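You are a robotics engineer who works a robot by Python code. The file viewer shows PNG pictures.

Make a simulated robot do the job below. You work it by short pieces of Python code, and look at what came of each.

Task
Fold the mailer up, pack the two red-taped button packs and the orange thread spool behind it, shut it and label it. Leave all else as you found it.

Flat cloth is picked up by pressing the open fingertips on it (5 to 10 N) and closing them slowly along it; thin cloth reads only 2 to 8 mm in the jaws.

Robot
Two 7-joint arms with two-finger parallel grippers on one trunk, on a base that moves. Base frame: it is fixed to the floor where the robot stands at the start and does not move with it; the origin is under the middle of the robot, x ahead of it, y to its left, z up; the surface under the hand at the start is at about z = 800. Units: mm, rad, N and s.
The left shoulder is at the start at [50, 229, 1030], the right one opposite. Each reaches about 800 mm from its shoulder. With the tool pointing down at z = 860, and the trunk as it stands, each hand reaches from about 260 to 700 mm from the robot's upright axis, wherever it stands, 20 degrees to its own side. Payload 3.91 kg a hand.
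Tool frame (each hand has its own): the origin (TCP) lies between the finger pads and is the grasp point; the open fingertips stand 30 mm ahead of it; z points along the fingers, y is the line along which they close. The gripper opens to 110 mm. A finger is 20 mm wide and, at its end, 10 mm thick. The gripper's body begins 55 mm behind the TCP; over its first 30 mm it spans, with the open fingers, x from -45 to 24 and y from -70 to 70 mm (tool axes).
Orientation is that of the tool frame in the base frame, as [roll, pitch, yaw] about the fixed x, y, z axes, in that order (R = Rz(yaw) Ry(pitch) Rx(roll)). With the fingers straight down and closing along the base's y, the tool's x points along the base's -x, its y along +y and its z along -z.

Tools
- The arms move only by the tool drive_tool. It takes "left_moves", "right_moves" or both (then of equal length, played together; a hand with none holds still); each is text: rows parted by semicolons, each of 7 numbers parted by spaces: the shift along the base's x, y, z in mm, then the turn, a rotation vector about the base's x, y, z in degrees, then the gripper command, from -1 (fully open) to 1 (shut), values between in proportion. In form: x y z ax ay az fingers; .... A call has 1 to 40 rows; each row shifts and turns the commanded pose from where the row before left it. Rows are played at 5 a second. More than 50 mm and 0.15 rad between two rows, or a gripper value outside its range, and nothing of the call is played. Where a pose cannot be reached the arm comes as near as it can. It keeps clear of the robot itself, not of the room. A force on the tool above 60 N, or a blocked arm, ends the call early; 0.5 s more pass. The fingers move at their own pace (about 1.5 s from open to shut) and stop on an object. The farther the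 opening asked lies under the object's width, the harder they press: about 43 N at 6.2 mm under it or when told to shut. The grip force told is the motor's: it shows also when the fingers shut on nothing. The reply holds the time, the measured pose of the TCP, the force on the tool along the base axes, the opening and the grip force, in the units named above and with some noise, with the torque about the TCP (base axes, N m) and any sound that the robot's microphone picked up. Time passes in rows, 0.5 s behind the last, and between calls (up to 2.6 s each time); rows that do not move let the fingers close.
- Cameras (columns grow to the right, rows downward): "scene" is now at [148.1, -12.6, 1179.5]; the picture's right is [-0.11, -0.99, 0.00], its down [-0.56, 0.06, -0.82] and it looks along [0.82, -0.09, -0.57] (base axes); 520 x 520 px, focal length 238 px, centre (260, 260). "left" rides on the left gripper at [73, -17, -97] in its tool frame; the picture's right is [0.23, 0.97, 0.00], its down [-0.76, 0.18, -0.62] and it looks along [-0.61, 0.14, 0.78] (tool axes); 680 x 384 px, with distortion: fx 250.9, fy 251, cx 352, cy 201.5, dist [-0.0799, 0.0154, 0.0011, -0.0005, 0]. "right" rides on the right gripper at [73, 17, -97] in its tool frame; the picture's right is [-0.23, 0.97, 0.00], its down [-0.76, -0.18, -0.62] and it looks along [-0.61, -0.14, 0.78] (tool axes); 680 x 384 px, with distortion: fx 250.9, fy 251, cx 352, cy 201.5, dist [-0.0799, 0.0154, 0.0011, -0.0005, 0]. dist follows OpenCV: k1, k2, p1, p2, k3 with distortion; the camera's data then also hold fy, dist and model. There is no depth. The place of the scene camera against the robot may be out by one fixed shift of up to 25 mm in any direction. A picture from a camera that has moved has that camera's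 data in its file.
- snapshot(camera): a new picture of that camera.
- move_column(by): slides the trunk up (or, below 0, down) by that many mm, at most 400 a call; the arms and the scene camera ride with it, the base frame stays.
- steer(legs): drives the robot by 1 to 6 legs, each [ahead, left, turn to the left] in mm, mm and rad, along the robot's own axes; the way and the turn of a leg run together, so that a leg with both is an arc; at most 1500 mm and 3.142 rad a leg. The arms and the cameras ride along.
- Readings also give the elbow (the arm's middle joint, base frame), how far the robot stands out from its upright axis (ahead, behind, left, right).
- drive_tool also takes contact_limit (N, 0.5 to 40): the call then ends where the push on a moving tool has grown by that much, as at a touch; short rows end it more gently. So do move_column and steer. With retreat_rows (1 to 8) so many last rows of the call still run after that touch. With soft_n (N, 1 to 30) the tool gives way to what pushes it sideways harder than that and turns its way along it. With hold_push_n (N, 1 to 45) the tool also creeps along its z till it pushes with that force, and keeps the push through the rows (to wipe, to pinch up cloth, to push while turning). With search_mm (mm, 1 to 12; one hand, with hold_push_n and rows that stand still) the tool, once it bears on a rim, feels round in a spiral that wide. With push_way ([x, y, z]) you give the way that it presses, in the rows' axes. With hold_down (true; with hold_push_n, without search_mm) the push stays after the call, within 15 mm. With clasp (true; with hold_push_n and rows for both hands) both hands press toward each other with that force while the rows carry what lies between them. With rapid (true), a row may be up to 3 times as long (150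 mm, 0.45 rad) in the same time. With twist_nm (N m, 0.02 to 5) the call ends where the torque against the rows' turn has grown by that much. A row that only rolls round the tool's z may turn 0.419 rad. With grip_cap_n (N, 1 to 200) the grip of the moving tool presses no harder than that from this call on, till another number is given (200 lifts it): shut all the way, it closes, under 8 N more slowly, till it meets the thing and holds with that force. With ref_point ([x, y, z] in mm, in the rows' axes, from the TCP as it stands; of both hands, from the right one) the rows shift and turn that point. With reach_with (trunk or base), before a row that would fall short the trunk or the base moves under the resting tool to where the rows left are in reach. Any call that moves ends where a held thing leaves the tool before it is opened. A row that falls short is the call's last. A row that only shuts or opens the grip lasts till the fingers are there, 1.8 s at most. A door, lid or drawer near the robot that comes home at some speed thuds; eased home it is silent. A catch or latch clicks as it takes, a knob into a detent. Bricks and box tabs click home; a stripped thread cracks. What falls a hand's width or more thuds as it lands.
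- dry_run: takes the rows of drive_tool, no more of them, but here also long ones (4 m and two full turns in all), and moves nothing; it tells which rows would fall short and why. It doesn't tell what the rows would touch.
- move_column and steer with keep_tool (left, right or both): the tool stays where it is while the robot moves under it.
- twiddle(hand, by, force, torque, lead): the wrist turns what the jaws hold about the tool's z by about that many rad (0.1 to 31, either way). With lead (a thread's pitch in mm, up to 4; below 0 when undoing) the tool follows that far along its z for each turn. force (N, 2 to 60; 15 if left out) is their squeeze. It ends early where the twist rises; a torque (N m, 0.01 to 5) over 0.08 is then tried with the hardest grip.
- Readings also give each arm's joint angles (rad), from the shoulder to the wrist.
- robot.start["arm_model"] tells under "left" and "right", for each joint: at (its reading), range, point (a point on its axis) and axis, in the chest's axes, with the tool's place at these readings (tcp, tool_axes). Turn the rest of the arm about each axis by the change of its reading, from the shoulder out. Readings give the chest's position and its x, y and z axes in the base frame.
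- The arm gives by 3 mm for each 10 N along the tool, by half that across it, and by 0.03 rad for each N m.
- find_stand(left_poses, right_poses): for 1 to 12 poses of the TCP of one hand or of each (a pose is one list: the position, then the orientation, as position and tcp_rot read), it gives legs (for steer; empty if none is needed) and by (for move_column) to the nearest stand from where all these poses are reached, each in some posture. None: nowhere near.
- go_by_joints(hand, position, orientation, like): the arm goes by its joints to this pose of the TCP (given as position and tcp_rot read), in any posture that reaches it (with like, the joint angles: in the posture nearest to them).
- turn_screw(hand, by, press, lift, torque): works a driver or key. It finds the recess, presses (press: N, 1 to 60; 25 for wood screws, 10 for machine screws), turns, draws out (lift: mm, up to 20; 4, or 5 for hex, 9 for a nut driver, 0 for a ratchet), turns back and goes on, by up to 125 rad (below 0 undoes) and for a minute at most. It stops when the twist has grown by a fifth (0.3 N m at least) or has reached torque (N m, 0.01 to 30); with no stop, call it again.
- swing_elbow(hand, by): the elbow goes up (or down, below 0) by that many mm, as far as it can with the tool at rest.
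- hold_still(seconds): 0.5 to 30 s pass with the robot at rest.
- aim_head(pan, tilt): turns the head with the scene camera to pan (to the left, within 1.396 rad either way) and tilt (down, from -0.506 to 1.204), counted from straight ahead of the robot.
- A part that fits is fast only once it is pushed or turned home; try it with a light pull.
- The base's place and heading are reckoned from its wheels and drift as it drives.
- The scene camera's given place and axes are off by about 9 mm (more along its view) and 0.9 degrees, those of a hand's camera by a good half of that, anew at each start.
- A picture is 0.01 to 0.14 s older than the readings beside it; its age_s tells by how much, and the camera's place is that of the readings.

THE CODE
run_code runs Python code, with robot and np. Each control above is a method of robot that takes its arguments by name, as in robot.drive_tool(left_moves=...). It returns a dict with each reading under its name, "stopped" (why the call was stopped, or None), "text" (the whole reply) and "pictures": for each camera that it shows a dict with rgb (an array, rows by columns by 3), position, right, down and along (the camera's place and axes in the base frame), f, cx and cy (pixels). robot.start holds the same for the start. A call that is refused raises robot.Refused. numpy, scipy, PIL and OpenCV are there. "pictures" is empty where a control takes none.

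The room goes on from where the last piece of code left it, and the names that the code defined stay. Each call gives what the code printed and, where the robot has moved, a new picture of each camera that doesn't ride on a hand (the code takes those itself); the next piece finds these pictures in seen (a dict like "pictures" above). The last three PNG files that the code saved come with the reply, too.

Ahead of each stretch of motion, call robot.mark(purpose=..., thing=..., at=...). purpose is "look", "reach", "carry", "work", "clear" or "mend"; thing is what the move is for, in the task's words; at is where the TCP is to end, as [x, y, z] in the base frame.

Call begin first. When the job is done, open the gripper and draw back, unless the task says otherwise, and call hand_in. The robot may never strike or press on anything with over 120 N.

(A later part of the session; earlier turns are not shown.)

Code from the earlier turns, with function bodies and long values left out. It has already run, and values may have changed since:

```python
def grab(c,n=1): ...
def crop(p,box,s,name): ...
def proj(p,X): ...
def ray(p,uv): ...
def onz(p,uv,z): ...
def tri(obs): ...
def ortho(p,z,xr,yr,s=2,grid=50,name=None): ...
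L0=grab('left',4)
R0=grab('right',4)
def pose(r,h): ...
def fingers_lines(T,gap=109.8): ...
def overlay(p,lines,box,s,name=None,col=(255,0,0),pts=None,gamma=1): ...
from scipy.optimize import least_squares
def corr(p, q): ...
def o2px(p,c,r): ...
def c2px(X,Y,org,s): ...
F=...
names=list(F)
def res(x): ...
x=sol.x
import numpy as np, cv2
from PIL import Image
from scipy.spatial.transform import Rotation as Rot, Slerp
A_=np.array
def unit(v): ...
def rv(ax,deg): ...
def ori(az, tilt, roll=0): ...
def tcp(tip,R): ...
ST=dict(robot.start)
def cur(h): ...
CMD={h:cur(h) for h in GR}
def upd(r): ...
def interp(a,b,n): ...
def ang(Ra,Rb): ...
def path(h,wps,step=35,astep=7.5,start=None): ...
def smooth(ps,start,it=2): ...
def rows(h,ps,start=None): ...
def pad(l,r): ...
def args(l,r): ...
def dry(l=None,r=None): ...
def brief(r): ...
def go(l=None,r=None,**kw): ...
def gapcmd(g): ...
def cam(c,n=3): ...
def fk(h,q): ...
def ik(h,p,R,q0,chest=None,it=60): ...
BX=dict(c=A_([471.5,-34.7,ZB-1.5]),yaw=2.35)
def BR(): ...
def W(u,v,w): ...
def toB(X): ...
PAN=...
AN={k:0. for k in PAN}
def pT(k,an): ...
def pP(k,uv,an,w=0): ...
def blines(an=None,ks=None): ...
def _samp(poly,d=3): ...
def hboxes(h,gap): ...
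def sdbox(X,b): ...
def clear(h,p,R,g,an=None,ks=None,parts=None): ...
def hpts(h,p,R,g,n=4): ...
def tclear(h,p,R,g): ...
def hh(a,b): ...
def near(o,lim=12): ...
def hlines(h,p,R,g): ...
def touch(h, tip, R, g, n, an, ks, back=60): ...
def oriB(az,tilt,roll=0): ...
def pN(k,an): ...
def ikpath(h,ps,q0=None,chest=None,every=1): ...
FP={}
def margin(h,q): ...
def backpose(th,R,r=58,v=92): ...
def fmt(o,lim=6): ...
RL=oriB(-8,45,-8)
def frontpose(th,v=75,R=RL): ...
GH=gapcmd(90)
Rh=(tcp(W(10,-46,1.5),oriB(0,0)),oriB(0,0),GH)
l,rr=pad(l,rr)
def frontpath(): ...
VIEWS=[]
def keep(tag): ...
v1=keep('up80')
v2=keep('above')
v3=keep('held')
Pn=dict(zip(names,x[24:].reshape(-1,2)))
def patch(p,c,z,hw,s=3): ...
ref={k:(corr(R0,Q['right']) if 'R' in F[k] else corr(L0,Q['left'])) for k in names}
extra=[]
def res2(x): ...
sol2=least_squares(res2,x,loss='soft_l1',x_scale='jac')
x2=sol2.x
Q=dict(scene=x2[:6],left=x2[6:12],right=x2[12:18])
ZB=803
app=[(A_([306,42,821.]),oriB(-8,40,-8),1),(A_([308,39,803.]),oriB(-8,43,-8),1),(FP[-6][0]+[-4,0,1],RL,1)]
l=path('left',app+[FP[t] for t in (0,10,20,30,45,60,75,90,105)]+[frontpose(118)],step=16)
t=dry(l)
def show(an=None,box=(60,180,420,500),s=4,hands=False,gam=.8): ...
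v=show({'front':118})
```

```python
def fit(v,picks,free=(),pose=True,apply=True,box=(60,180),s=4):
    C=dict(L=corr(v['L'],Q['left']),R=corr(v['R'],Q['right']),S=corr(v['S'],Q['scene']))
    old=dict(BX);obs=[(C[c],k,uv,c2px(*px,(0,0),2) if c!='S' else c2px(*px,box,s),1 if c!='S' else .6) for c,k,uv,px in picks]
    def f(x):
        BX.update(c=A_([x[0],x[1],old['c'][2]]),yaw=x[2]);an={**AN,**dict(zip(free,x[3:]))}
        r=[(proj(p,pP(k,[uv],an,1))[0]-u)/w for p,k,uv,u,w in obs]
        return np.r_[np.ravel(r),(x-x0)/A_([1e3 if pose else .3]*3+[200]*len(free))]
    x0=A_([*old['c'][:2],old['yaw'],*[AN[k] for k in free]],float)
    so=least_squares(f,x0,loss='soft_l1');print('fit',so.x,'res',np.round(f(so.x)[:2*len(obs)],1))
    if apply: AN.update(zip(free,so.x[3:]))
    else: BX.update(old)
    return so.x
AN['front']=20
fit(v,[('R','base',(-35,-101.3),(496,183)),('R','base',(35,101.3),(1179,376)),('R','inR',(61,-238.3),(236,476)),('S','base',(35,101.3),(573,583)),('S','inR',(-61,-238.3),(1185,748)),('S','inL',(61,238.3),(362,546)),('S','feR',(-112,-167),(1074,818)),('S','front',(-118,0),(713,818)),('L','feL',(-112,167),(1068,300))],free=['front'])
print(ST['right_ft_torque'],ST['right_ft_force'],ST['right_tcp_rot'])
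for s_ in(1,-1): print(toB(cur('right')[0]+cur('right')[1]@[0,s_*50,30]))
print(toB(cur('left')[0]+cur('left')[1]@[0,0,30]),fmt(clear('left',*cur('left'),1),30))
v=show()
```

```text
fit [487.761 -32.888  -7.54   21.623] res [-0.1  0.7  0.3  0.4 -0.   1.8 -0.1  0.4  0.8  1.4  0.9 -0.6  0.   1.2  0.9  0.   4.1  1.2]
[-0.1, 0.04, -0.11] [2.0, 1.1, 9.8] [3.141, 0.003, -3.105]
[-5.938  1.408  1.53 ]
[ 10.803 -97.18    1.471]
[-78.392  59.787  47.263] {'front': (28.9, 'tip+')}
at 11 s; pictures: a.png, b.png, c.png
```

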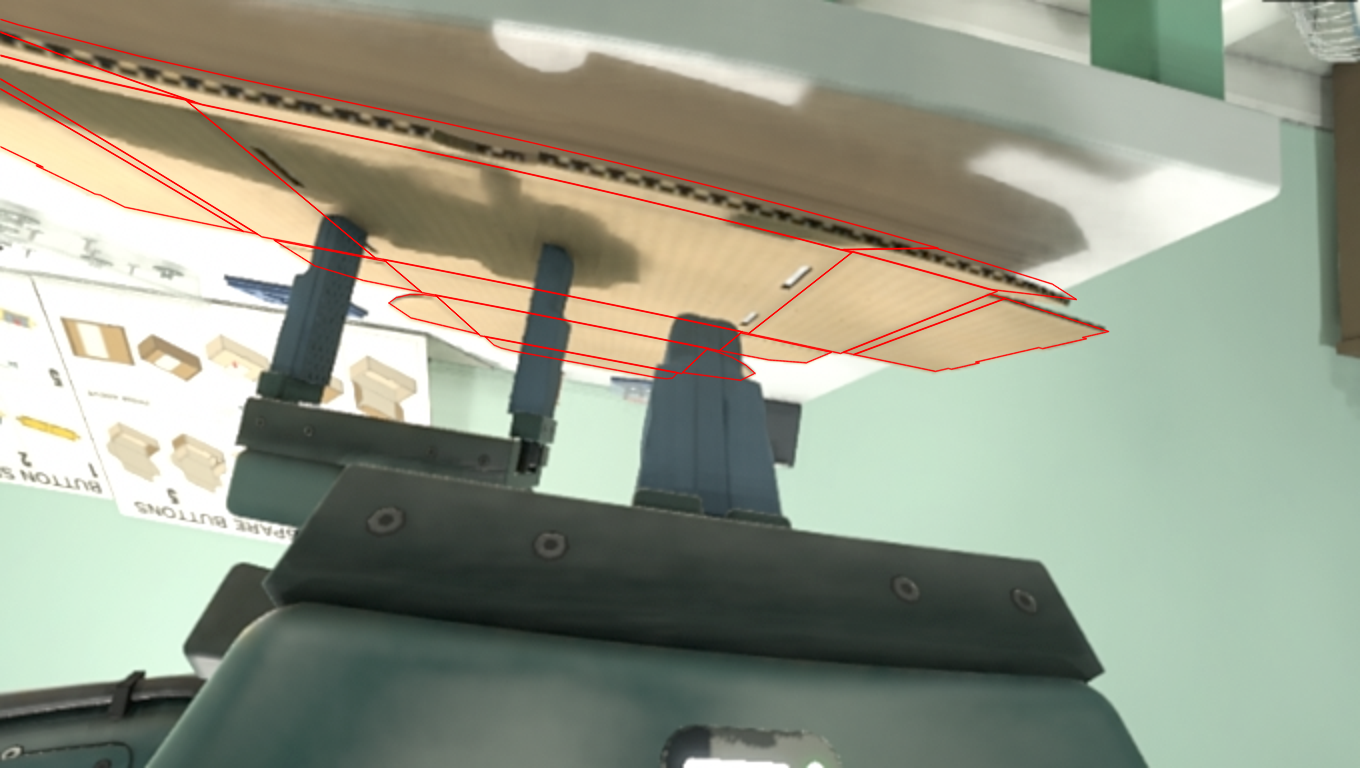

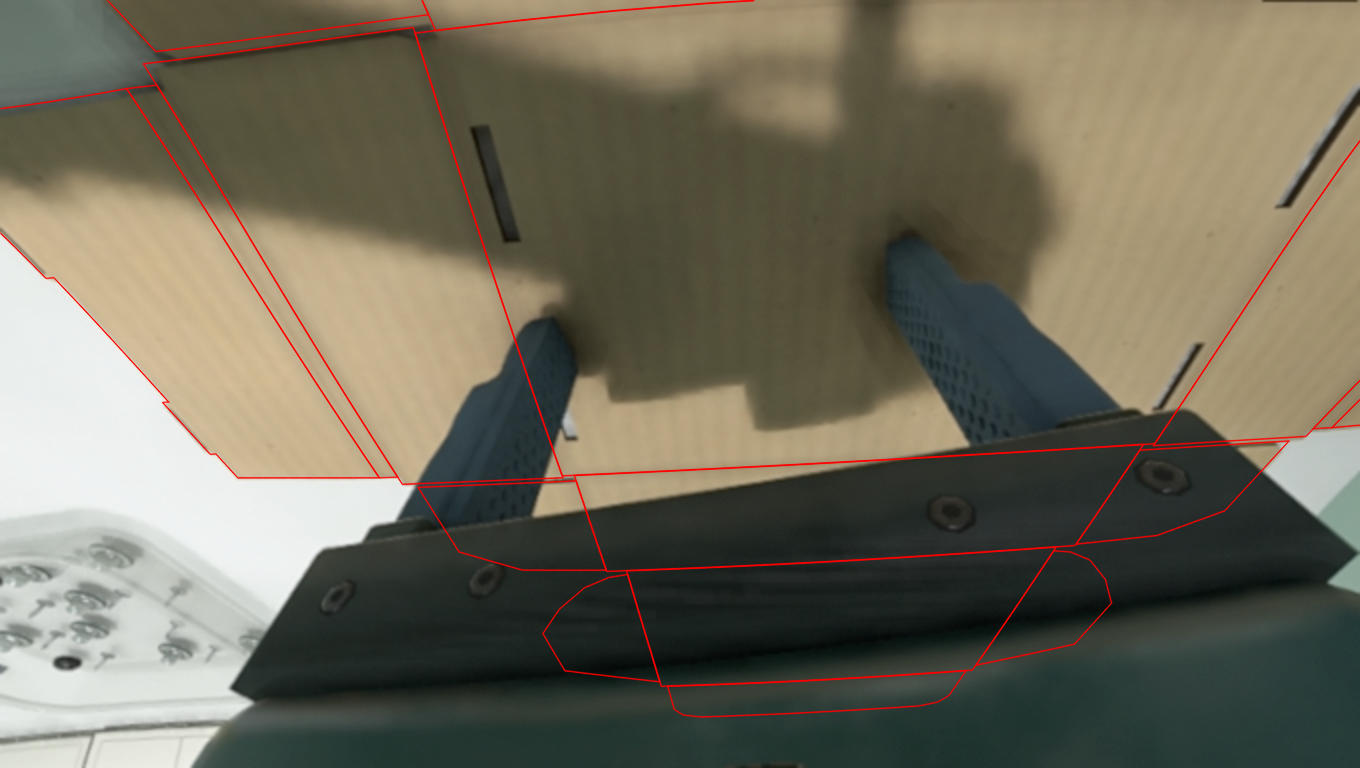

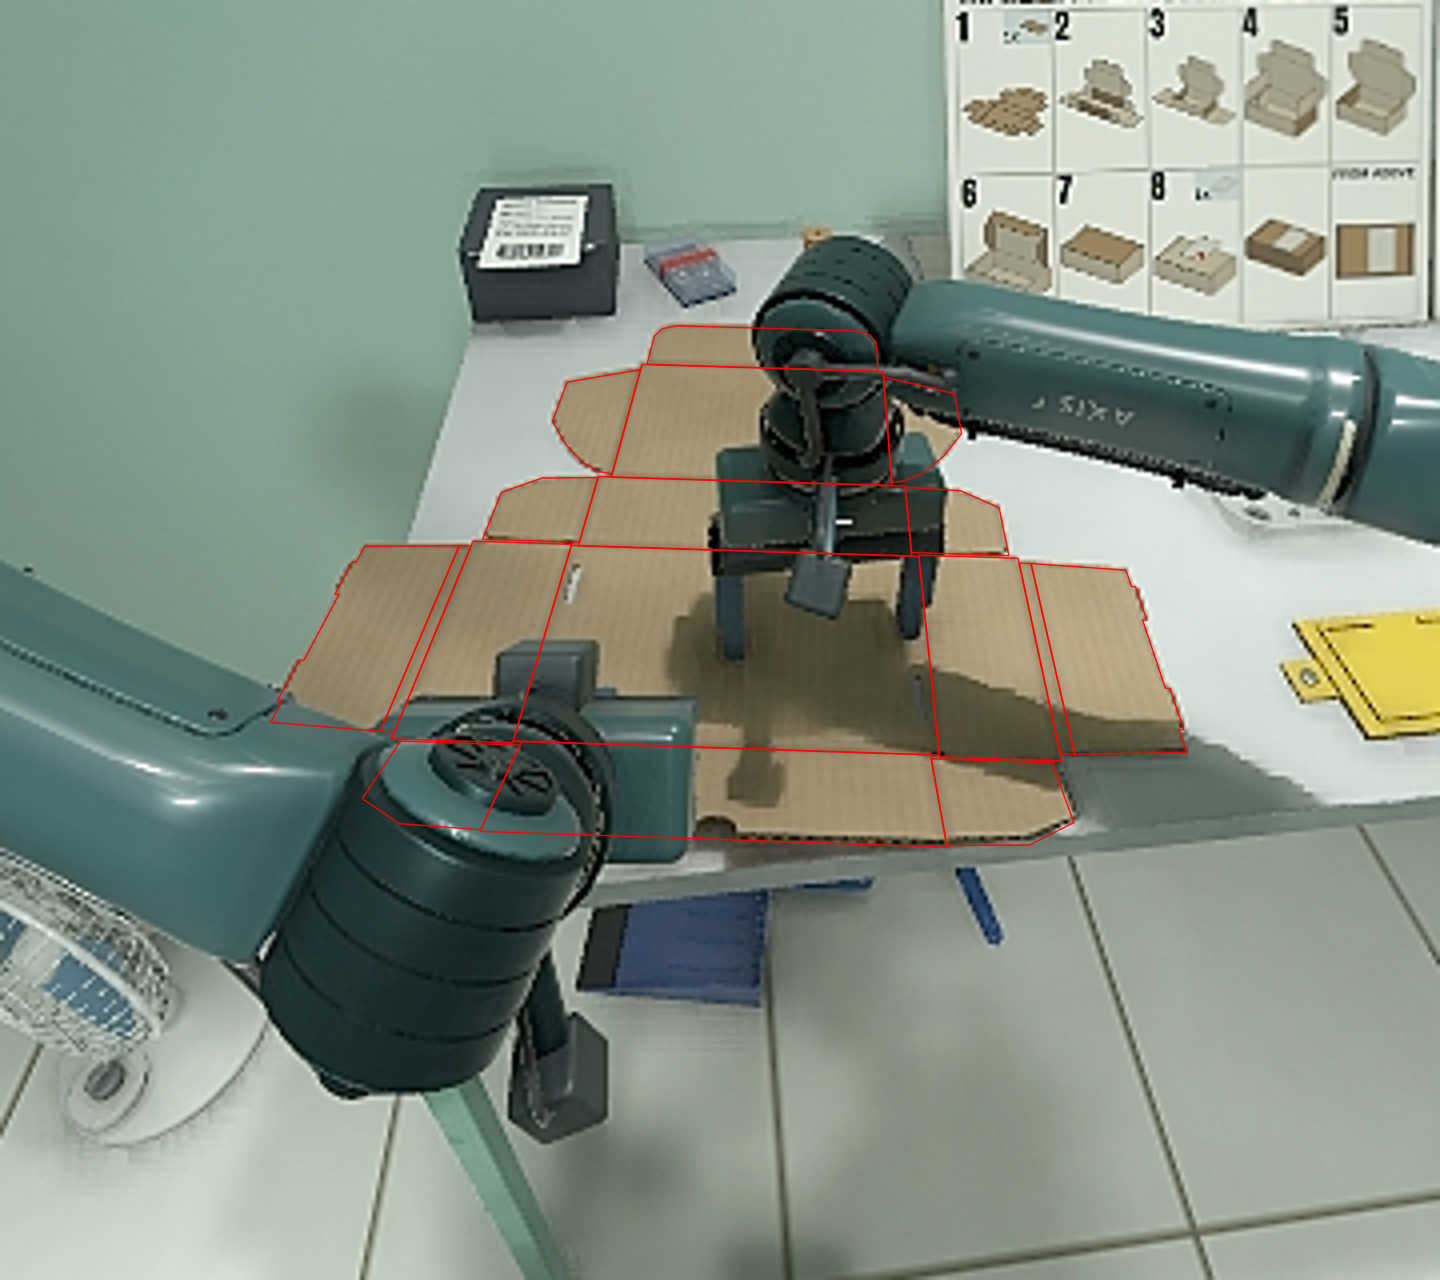

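```python
BX1=dict(BX);pR,RR=cur('right')
tipR=pR+30*RR[:,2];tipB=toB(tipR);yawR=np.degrees(np.arctan2(-RR[0,1],RR[1,1]));print(tipB,yawR)
def holdpose(tipw,yaw,tilt,g=GH):
    # tip edge on the side it leans to stays on the sheet
    R=ori(yaw,tilt,yaw);R0=ori(yaw,0,yaw);edge=A_(tipw)+9*R0[:,0]
    return (edge-R@[9,0,30],R,g)
tgt=dict(c=A_([474,55,801.5]),yaw=28.)
drag=[]
for t_ in np.linspace(0,1,15)[1:]:
    s_=t_*t_*(3-2*t_)
    BX.update(c=BX1['c']+(tgt['c']-BX1['c'])*A_([min(1,s_*1.6),s_,0]),yaw=BX1['yaw']+(tgt['yaw']-BX1['yaw'])*s_)
    drag.append(holdpose(W(*tipB),yawR+BX['yaw']-BX1['yaw'],38*s_))
    T=pP('tuck',PAN['tuck'][3],AN);print(np.round(T[np.argmax(T[:,0])][:2]),np.round(W(61,-240,0)[:2]),fmt(clear('right',*drag[-1],ks=['front','feR']),25),tclear('right',*drag[-1]),end=' | ')
Rhold=drag[-1]
SCH=dict(th=[0,30,60,90,120,140],az=[-102,-104,-106,-104,-92,-85],tilt=[92,88,80,70,65,60],roll=[75,65,45,20,0,0])
def bp(th,r=52,v=88):
    R=oriB(*[np.interp(th,SCH['th'],SCH[k]) for k in('az','tilt','roll')]);return backpose(th,R,r=r,v=v)
b0=bp(0);Lwait=(b0[0]-115*b0[1][:,2]+[0,0,-8],b0[1],1)
print('\n',Lwait[0],toB(Lwait[0]+30*Lwait[1][:,2]),fmt(clear('left',*Lwait),40))
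for th in (90,110,120,125,130,135):
    p=bp(th);print(th,fmt(clear('left',*p,{'back':th})),fmt(clear('right',*Rhold,{'back':th},ks=['back','lid','tuck','wingR','wingL']),30),hh(p,Rhold))
BX.update(BX1)
CMD['left']=cur('left')
s=Slerp([0,1],Rot.from_matrix([CMD['left'][1],Lwait[1]]));print(ang(CMD['left'][1],Lwait[1]))
l=path('left',[(A_([392,130,895.]),s(.2).as_matrix()),(A_([420,270,880.]),s(.65).as_matrix()),Lwait],step=30,astep=7);l=smooth(l,CMD['left'][0],3)
print(len(l),[min(x[0] for x in clear('left',*p).values()) for p in l],[tclear('left',*p) for p in l])
dry(l);dry(r=drag)
```

```text
[  2.433 -47.886   1.5  ] 2.0967064813867426
[809.   5.] [ 519. -277.] {} 3.0 | [807.  17.] [ 524. -273.] {} 3.0 | [804.  34.] [ 532. -266.] {} 2.9 | [799.  57.] [ 542. -256.] {} 2.9 | [800. -67.] [ 554. -244.] {} 2.8 | [801. -38.] [ 567. -230.] {} 2.7 | [800.  -7.] [ 579. -214.] {} 2.7 | [798.  23.] [ 592. -198.] {} 2.6 | [797.  53.] [ 605. -181.] {} 2.5 | [795.  80.] [ 617. -165.] {} 2.5 | [793.  90.] [ 627. -150.] {'front': (21.2, 'cam')} 2.4 | [791. 108.] [ 634. -139.] {'front': (17.6, 'cam')} 2.4 | [789. 119.] [ 639. -131.] {'front': (15.3, 'cam')} 2.4 | [789. 123.] [ 641. -128.] {'front': (14.5, 'cam')} 2.4 | 
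 [497.814 327.865 776.54 ] [142.895 200.418 -23.913] {}
90 {'back': (0.1, 'tip+'), 'beL': (2.0, 'fin+')} {} 115.2
110 {'back': (0.0, 'tip+'), 'beL': (1.8, 'fin+')} {} 104.9
120 {'back': (0.0, 'tip+'), 'beL': (2.2, 'fin+')} {'lid': (12.6, 'body'), 'tuck': (17.1, 'wr'), 'wingR': (10.2, 'body')} 98.8
125 {'back': (0.0, 'tip+'), 'beL': (3.1, 'fin+')} {'lid': (1.7, 'body'), 'tuck': (-2.1, 'wr'), 'wingR': (-0.7, 'body')} 95.6
130 {'back': (0.1, 'tip+'), 'beL': (3.2, 'fin+')} {'back': (26.0, 'fin-'), 'lid': (-10.7, 'fl'), 'tuck': (-21.3, 'wr'), 'wingR': (-11.7, 'body')} 92.2
135 {'back': (0.0, 'tip+'), 'lid': (5.8, 'tip+'), 'beL': (3.1, 'fin+')} {'back': (20.6, 'fin-'), 'lid': (-22.9, 'body'), 'tuck': (-25.8, 'fl'), 'wingR': (-22.9, 'body')} 88.5
154.13118942180364
23 [np.float64(30.2), np.float64(31.8), np.float64(33.7), np.float64(35.4), np.float64(36.4), np.float64(37.8), np.float64(39.7), np.float64(42.3), np.float64(46.9), np.float64(53.7), np.float64(62.2), np.float64(64.4), np.float64(64.9), np.float64(66.0), np.float64(65.4), np.float64(62.4), np.float64(58.9), np.float64(57.7), np.float64(58.9), np.float64(62.5), np.float64(67.5), np.float64(76.0), np.float64(86.5)] [np.float64(45.2), np.float64(49.0), np.float64(53.0), np.float64(56.7), np.float64(59.2), np.float64(60.0), np.float64(59.7), np.float64(59.2), np.float64(59.0), np.float64(60.7), np.float64(64.7), np.float64(70.7), np.float64(78.0), np.float64(85.4), np.float64(90.9), np.float64(93.7), np.float64(95.1), np.float64(96.9), np.float64(100.2), np.float64(105.0), np.float64(111.2), np.float64(118.5), np.float64(126.1)]
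every row is in reach
every row is in reach
at 11 s; pictures: scene
```

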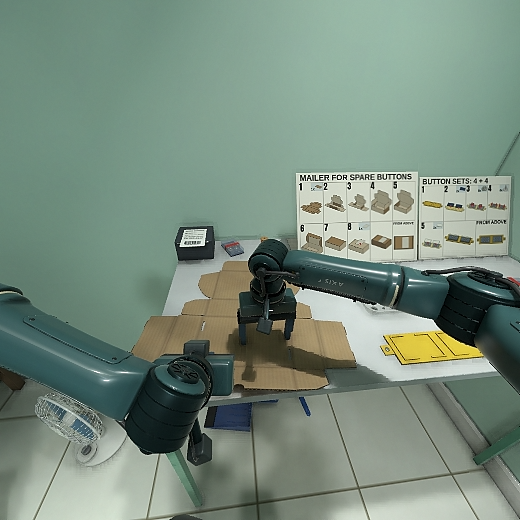

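```python
o=[]
for t_ in np.linspace(0,1,8):
    BX.update(c=BX1['c']+(tgt['c']-BX1['c'])*t_,yaw=BX1['yaw']+(tgt['yaw']-BX1['yaw'])*t_);o.append(min(x[0] for x in clear('left',*Lwait).values()))
print(o);BX.update(BX1);assert min(o)>12
robot.mark(purpose='reach',thing='mailer back wall',at=Lwait[0].tolist())
r=go(l)
robot.mark(purpose='work',thing='mailer',at=drag[-1][0].tolist())
CMD['right']=cur('right')
r=go(r=drag,hold_push_n=14,push_way=[0,0,-1],hold_down=True)
print(ST['right_ft_torque'])
BX.update(tgt)
v=show()
```

```text
[np.float64(86.5), np.float64(78.4), np.float64(62.7), np.float64(47.3), np.float64(36.0), np.float64(40.3), np.float64(55.7), np.float64(42.7)]
t 16.5 stopped: None | left joints allow a turn about the tool's z of: [0.698, -5.411]
  left [494.8 330.3 776.7] err [-3.   2.4  0.2] 0.4deg F [0.0, -0.4, -0.4] gap 0.0 30.3 q [0.887, 0.785, -1.684, 0.592, 0.298, 1.587, -2.347]
  right [483.7 -80.7 833. ] err [0.  0.1 0. ] 0.2deg F [2.1, 0.3, 9.1] gap 90.0 0.1 q [1.288, 0.428, -1.47, 1.536, -1.829, 1.543, -2.08]
t 19.7 stopped: None | right joints allow a turn about the tool's z of: [6.109, -1.92]
  left [494.9 330.  776.7] err [-2.9  2.1  0.2] 0.2deg F [0.0, 0.4, -1.0] gap 0.0 30.2 q [0.888, 0.785, -1.684, 0.59, 0.297, 1.585, -2.349]
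  right [481.6  -1.3 832.3] err [-0.9 -2.7  0.1] 0.4deg F [-2.4, -4.2, 14.1] gap 90.0 0.1 q [1.213, 0.504, -1.592, 1.861, -2.435, 1.005, -2.248]
[0.04, -0.02, -0.27]
at 20 s; pictures: scene, a.png, b.png, c.png
```

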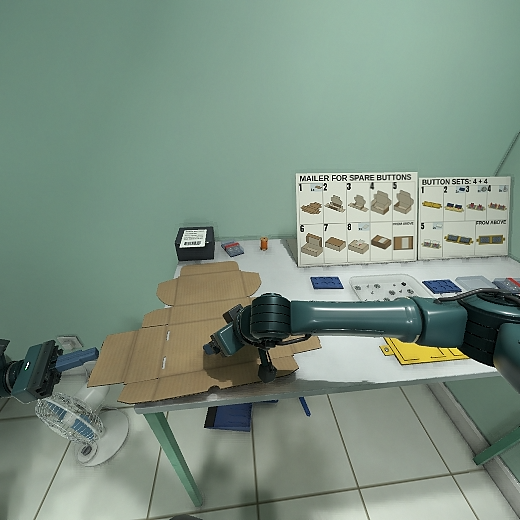

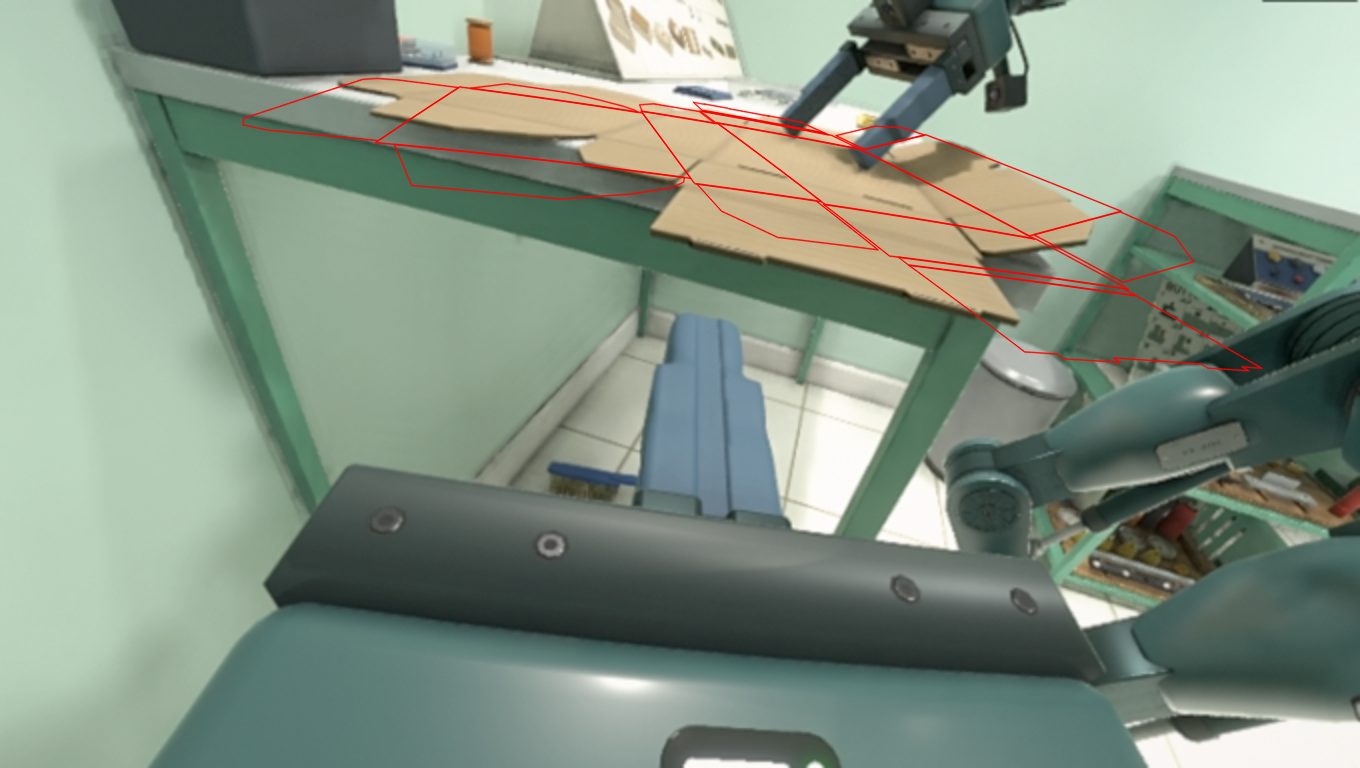

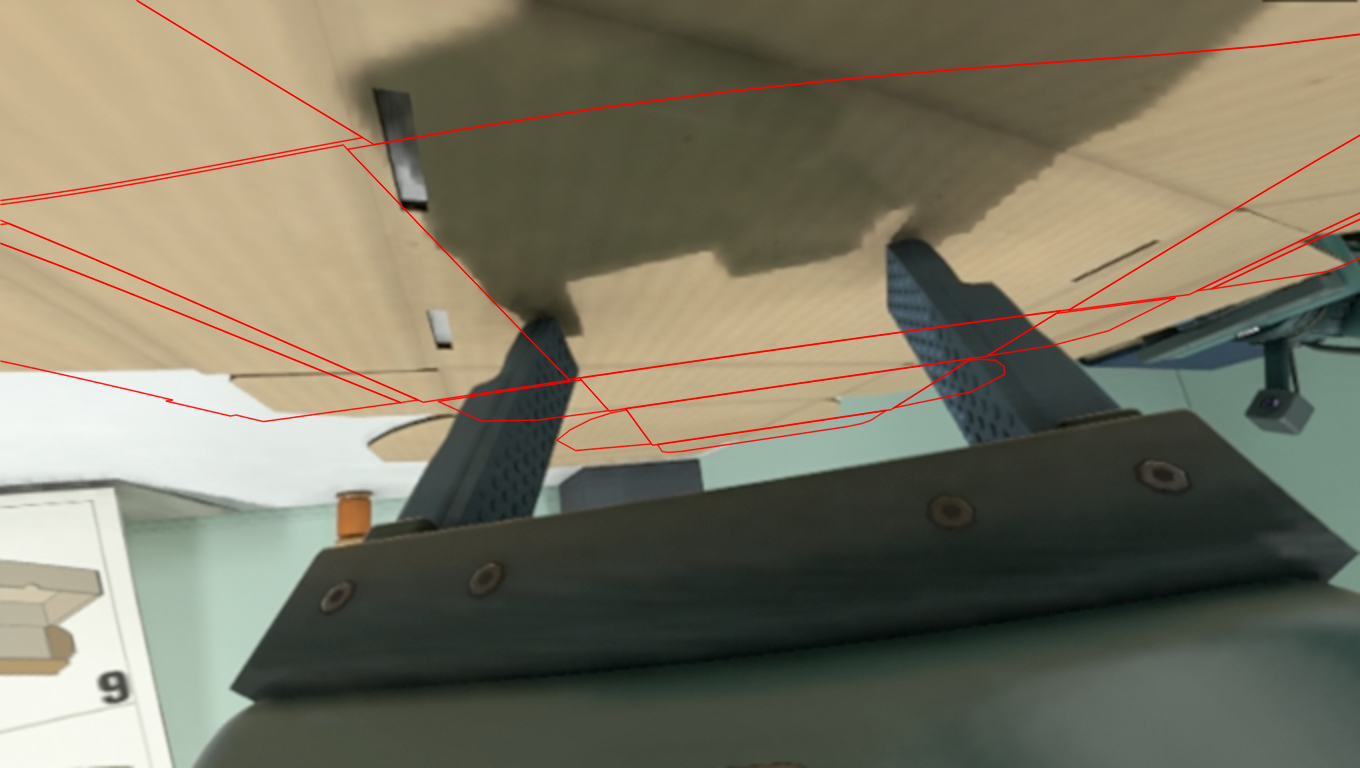

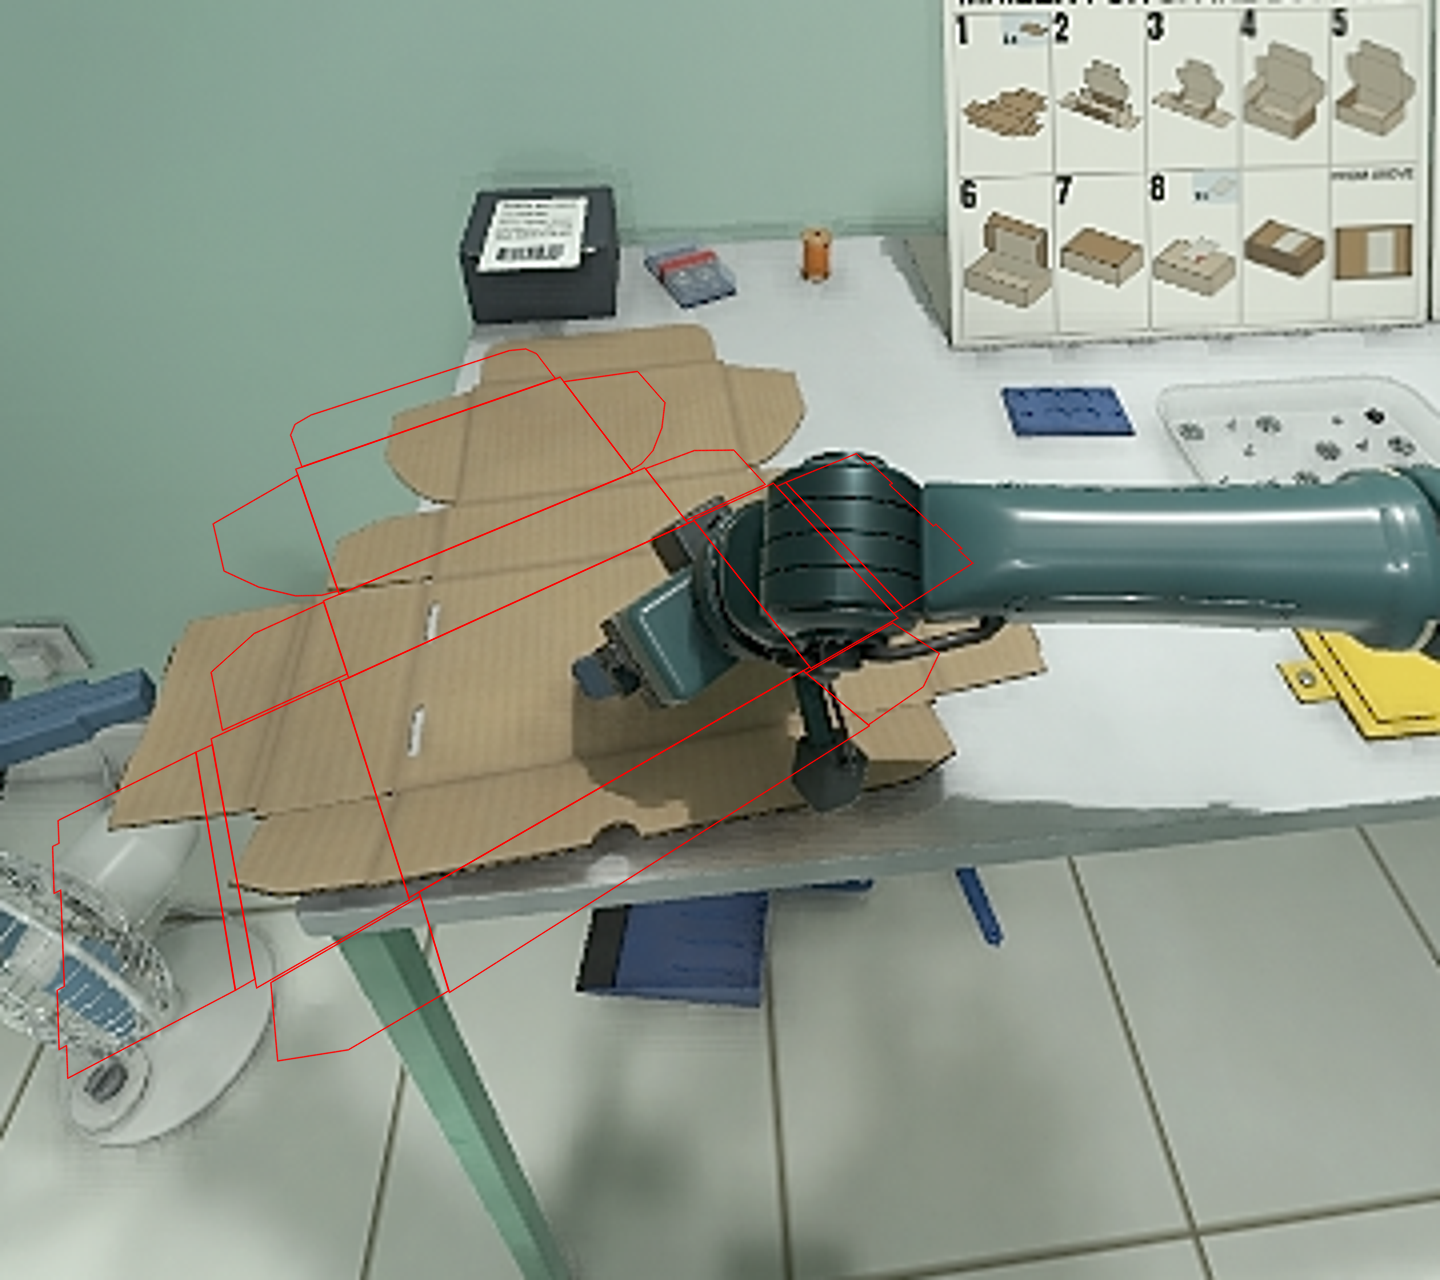

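```python
BX.update(c=A_([492,40,801.5]),yaw=4)
fit(v,[('R','base',(-35,-101.3),(401,158)),('R','base',(35,-101.3),(441,330)),('R','base',(-35,101.3),(1113,263)),('S','base',(35,101.3),(432,621)),('S','base',(-35,101.3),(416,732)),('S','inR',(-61,-238.3),(1046,670)),('S','inL',(61,238.3),(189,621)),('S','inL',(-61,238.3),(109,828)),('S','feR',(-112,-167),(955,751)),('S','front',(-118,0),(620,823)),('S','feL',(-112,167),(230,884)),('S','wingR',(233,-150.4),(795,374)),('L','feL',(-112,167),(1088,240))],free=['front'])
for s_ in(1,-1): print(toB(cur('right')[0]+cur('right')[1]@[9,s_*50,30]))
print(fmt(clear('right',*cur('right'),GH),30),fmt(clear('left',*cur('left'),1),60))
for n,p in dict(ear=W(100,167,0),wing=W(200,150,0),corner=W(130,105,0),tuck=W(316,76,0),tuckr=W(316,-76,0),front=W(-125,90,0)).items(): print(n,p)
v=show()
```

```text
fit [491.409  38.282   5.144  21.771] res [-1.3 -0.  -1.7 -0.7 -3.9 -2.4 -0.6 -0.1 -0.6 -1.1 -0.5 -0.6 -0.7 -0.4 -2.4 -0.2 -0.1  0.  -2.5 -0.4 -1.7 -0.2 -1.3 -0.6  2.6  1.3]
[-30.261   9.857   1.622]
[ 23.18  -74.665   1.747]
{'base': (-0.4, 'tip+'), 'front': (3.9, 'cam'), 'back': (29.9, 'tip-'), 'feR': (4.4, 'cam'), 'sideR': (25.0, 'fin-')} {'inL': (21.7, 'tip+')}
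ear [576.032 213.576 801.5  ]
wing [677.154 205.612 801.5  ]
corner [611.471 154.516 801.5  ]
tuck [799.322 142.311 801.5  ]
tuckr [812.951  -9.077 801.5  ]
front [358.843 116.711 801.5  ]
at 20 s; pictures: a.png, b.png, c.png
```

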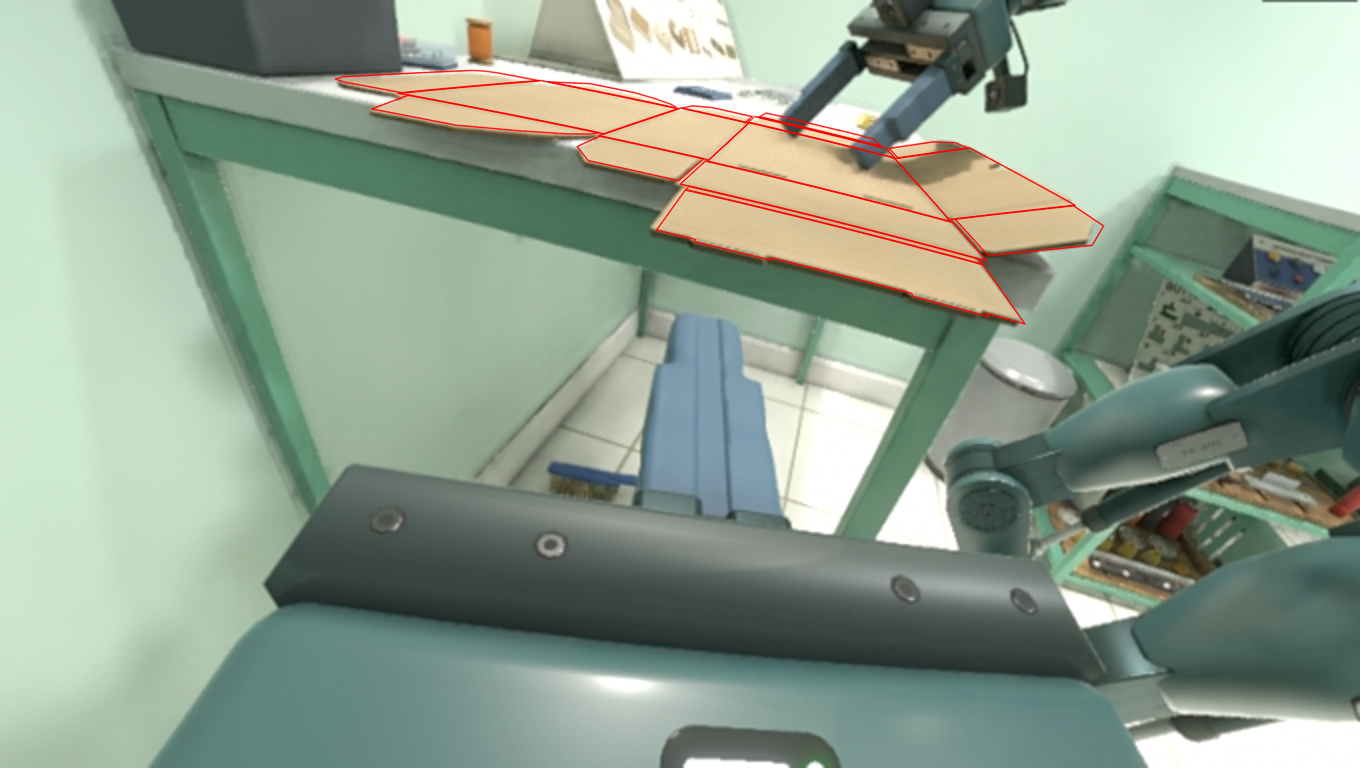

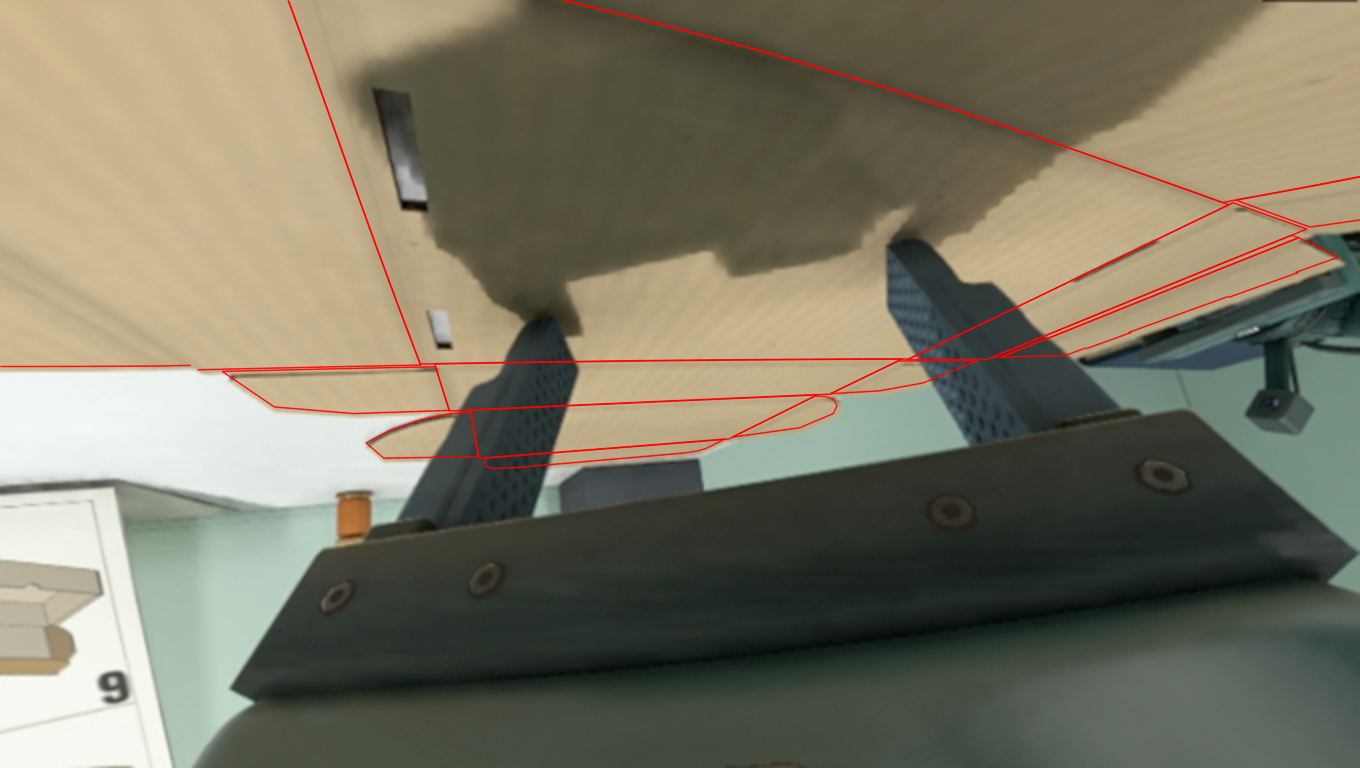

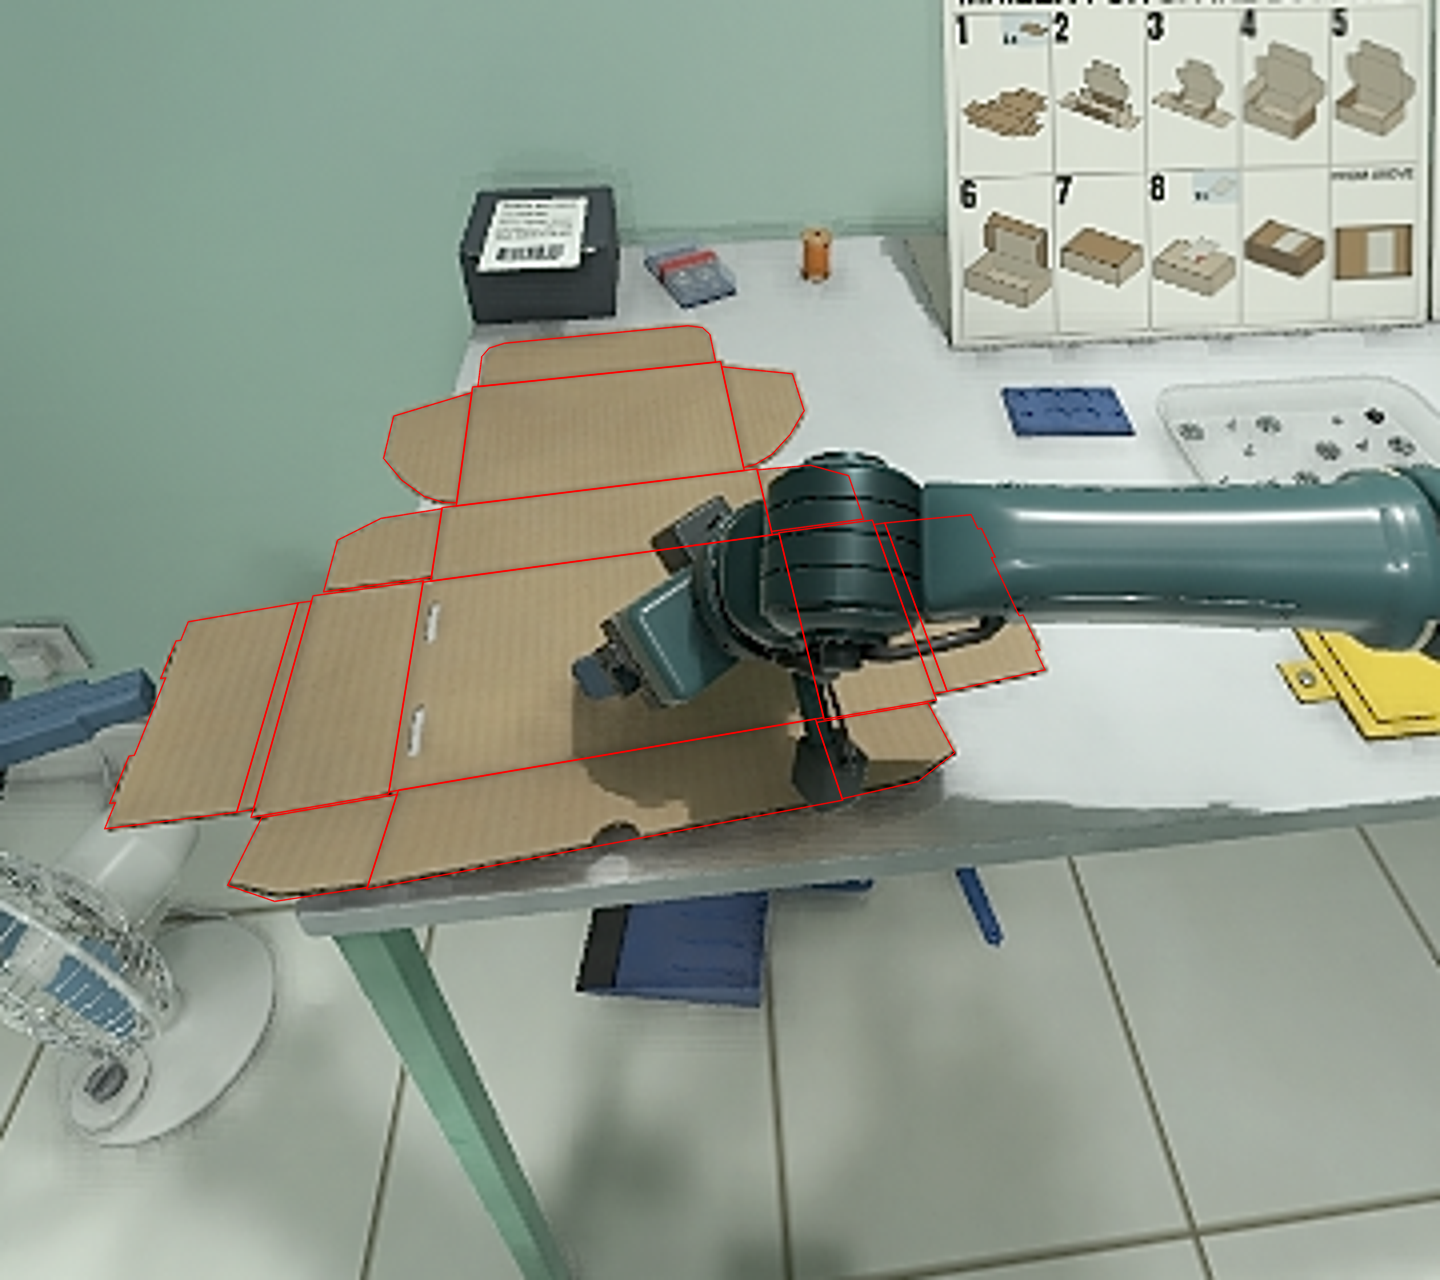

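```python
BX2=dict(BX);piv=W(15,-62,0)
Rp=oriB(-92,72,85)
def rotp(p,deg,c=piv): S=rv([0,0,1],deg);return (c+S@(p[0]-c),S@p[1],p[2])
p0=touch('left',W(72,216,-6),Rp,1,-BR()[:,0],{},['inL'],back=20);print(toB(p0+30*Rp[:,2]))
pre=[(tcp(W(82,256,-12),oriB(-86,80,80)),oriB(-86,80,80),1),(p0+BR()[:,0]*7,Rp,1)]
l=path('left',pre,step=20,astep=5)
print([fmt(clear('left',*p),9) for p in l])
l+=[rotp((p0,Rp,1),d) for d in np.linspace(0,23,9)]
dry(l)
```

```text
[ 73.9 216.   -6. ]
[{}, {}, {}, {}, {'inL': (8.3, 'tip+')}, {'inL': (7.3, 'tip+')}, {'inL': (4.0, 'fin+')}]
left hand would fall short: row 4 (row 4: the arm is stretched; short by 10.0 mm and 0.052 rad; another posture of the arm reaches the last pose; with reach_with the robot looks for a place from which the rows are in reach)
at 20 s; pictures: scene
```

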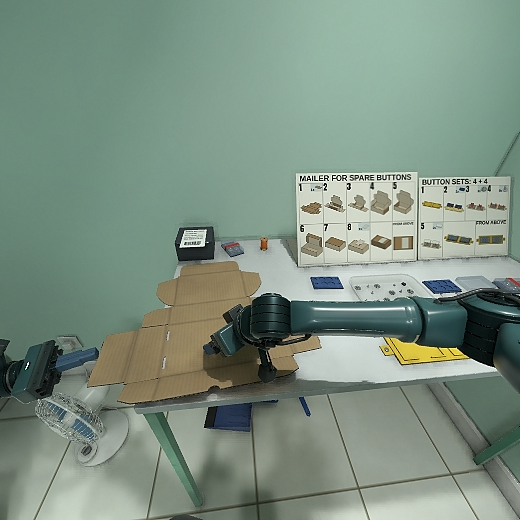

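```python
Rp=oriB(-90,66,85)
p0=touch('left',W(72,218,-7),Rp,1,-BR()[:,0],{},['inL'],back=20);print(toB(p0+30*Rp[:,2]))
R1=oriB(-84,70,82)
pre=[(tcp(W(80,256,-8),R1),R1,1),(p0+BR()[:,0]*6,Rp,1)]
l=path('left',pre,step=20,astep=5)
print([fmt(clear('left',*p),9) for p in l])
l+=[rotp((p0,Rp,1),d) for d in np.linspace(0,23,9)]
t=dry(l);assert 'every row' in t
robot.mark(purpose='mend',thing='mailer',at=l[-1][0].tolist())
r=go(r=[(*CMD['right'],GH)]*3,hold_push_n=4,push_way=[0,0,-1],hold_down=True)
r=go(l)
S_=rv([0,0,1],23);BX.update(c=piv+S_@(BX2['c']-piv),yaw=BX2['yaw']+23)
v=show(box=(40,180,400,500))
```

```text
[ 74.2 218.   -7. ]
[{}, {}, {}, {}, {}, {}, {'inL': (6.2, 'tip+')}, {'inL': (3.5, 'fin+')}]
every row is in reach
t 20.4 stopped: None | right joints allow a turn about the tool's z of: [6.109, -1.92]
  left [495.1 330.9 776.9] err [-2.7  3.   0.4] 0.3deg F [0.8, 0.4, 0.0] gap 0.0 30.5 q [0.888, 0.785, -1.684, 0.592, 0.297, 1.583, -2.349]
  right [481.5  -1.3 832.7] err [-0.1  0.   0.4] 0.4deg F [1.4, -0.3, 3.9] gap 90.5 0.0 q [1.216, 0.503, -1.592, 1.862, -2.426, 1.009, -2.251]
t 24.3 stopped: None | left joints allow a turn about the tool's z of: [0.873, -5.585]
  left [417.9 278.1 807. ] err [-1.2  1.2  0.3] 0.7deg F [0.9, 1.2, 0.3] gap 0.0 30.2 q [1.183, 1.36, -1.911, 1.768, 0.077, 0.531, -2.299]
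  right [480.1   0.4 833. ] err [-1.4  1.7  0.3] 0.7deg F [-1.5, -0.9, 3.8] gap 90.5 0.1 q [1.22, 0.503, -1.593, 1.861, -2.417, 1.005, -2.262]
at 24 s; pictures: scene, a.png, b.png, c.png
```

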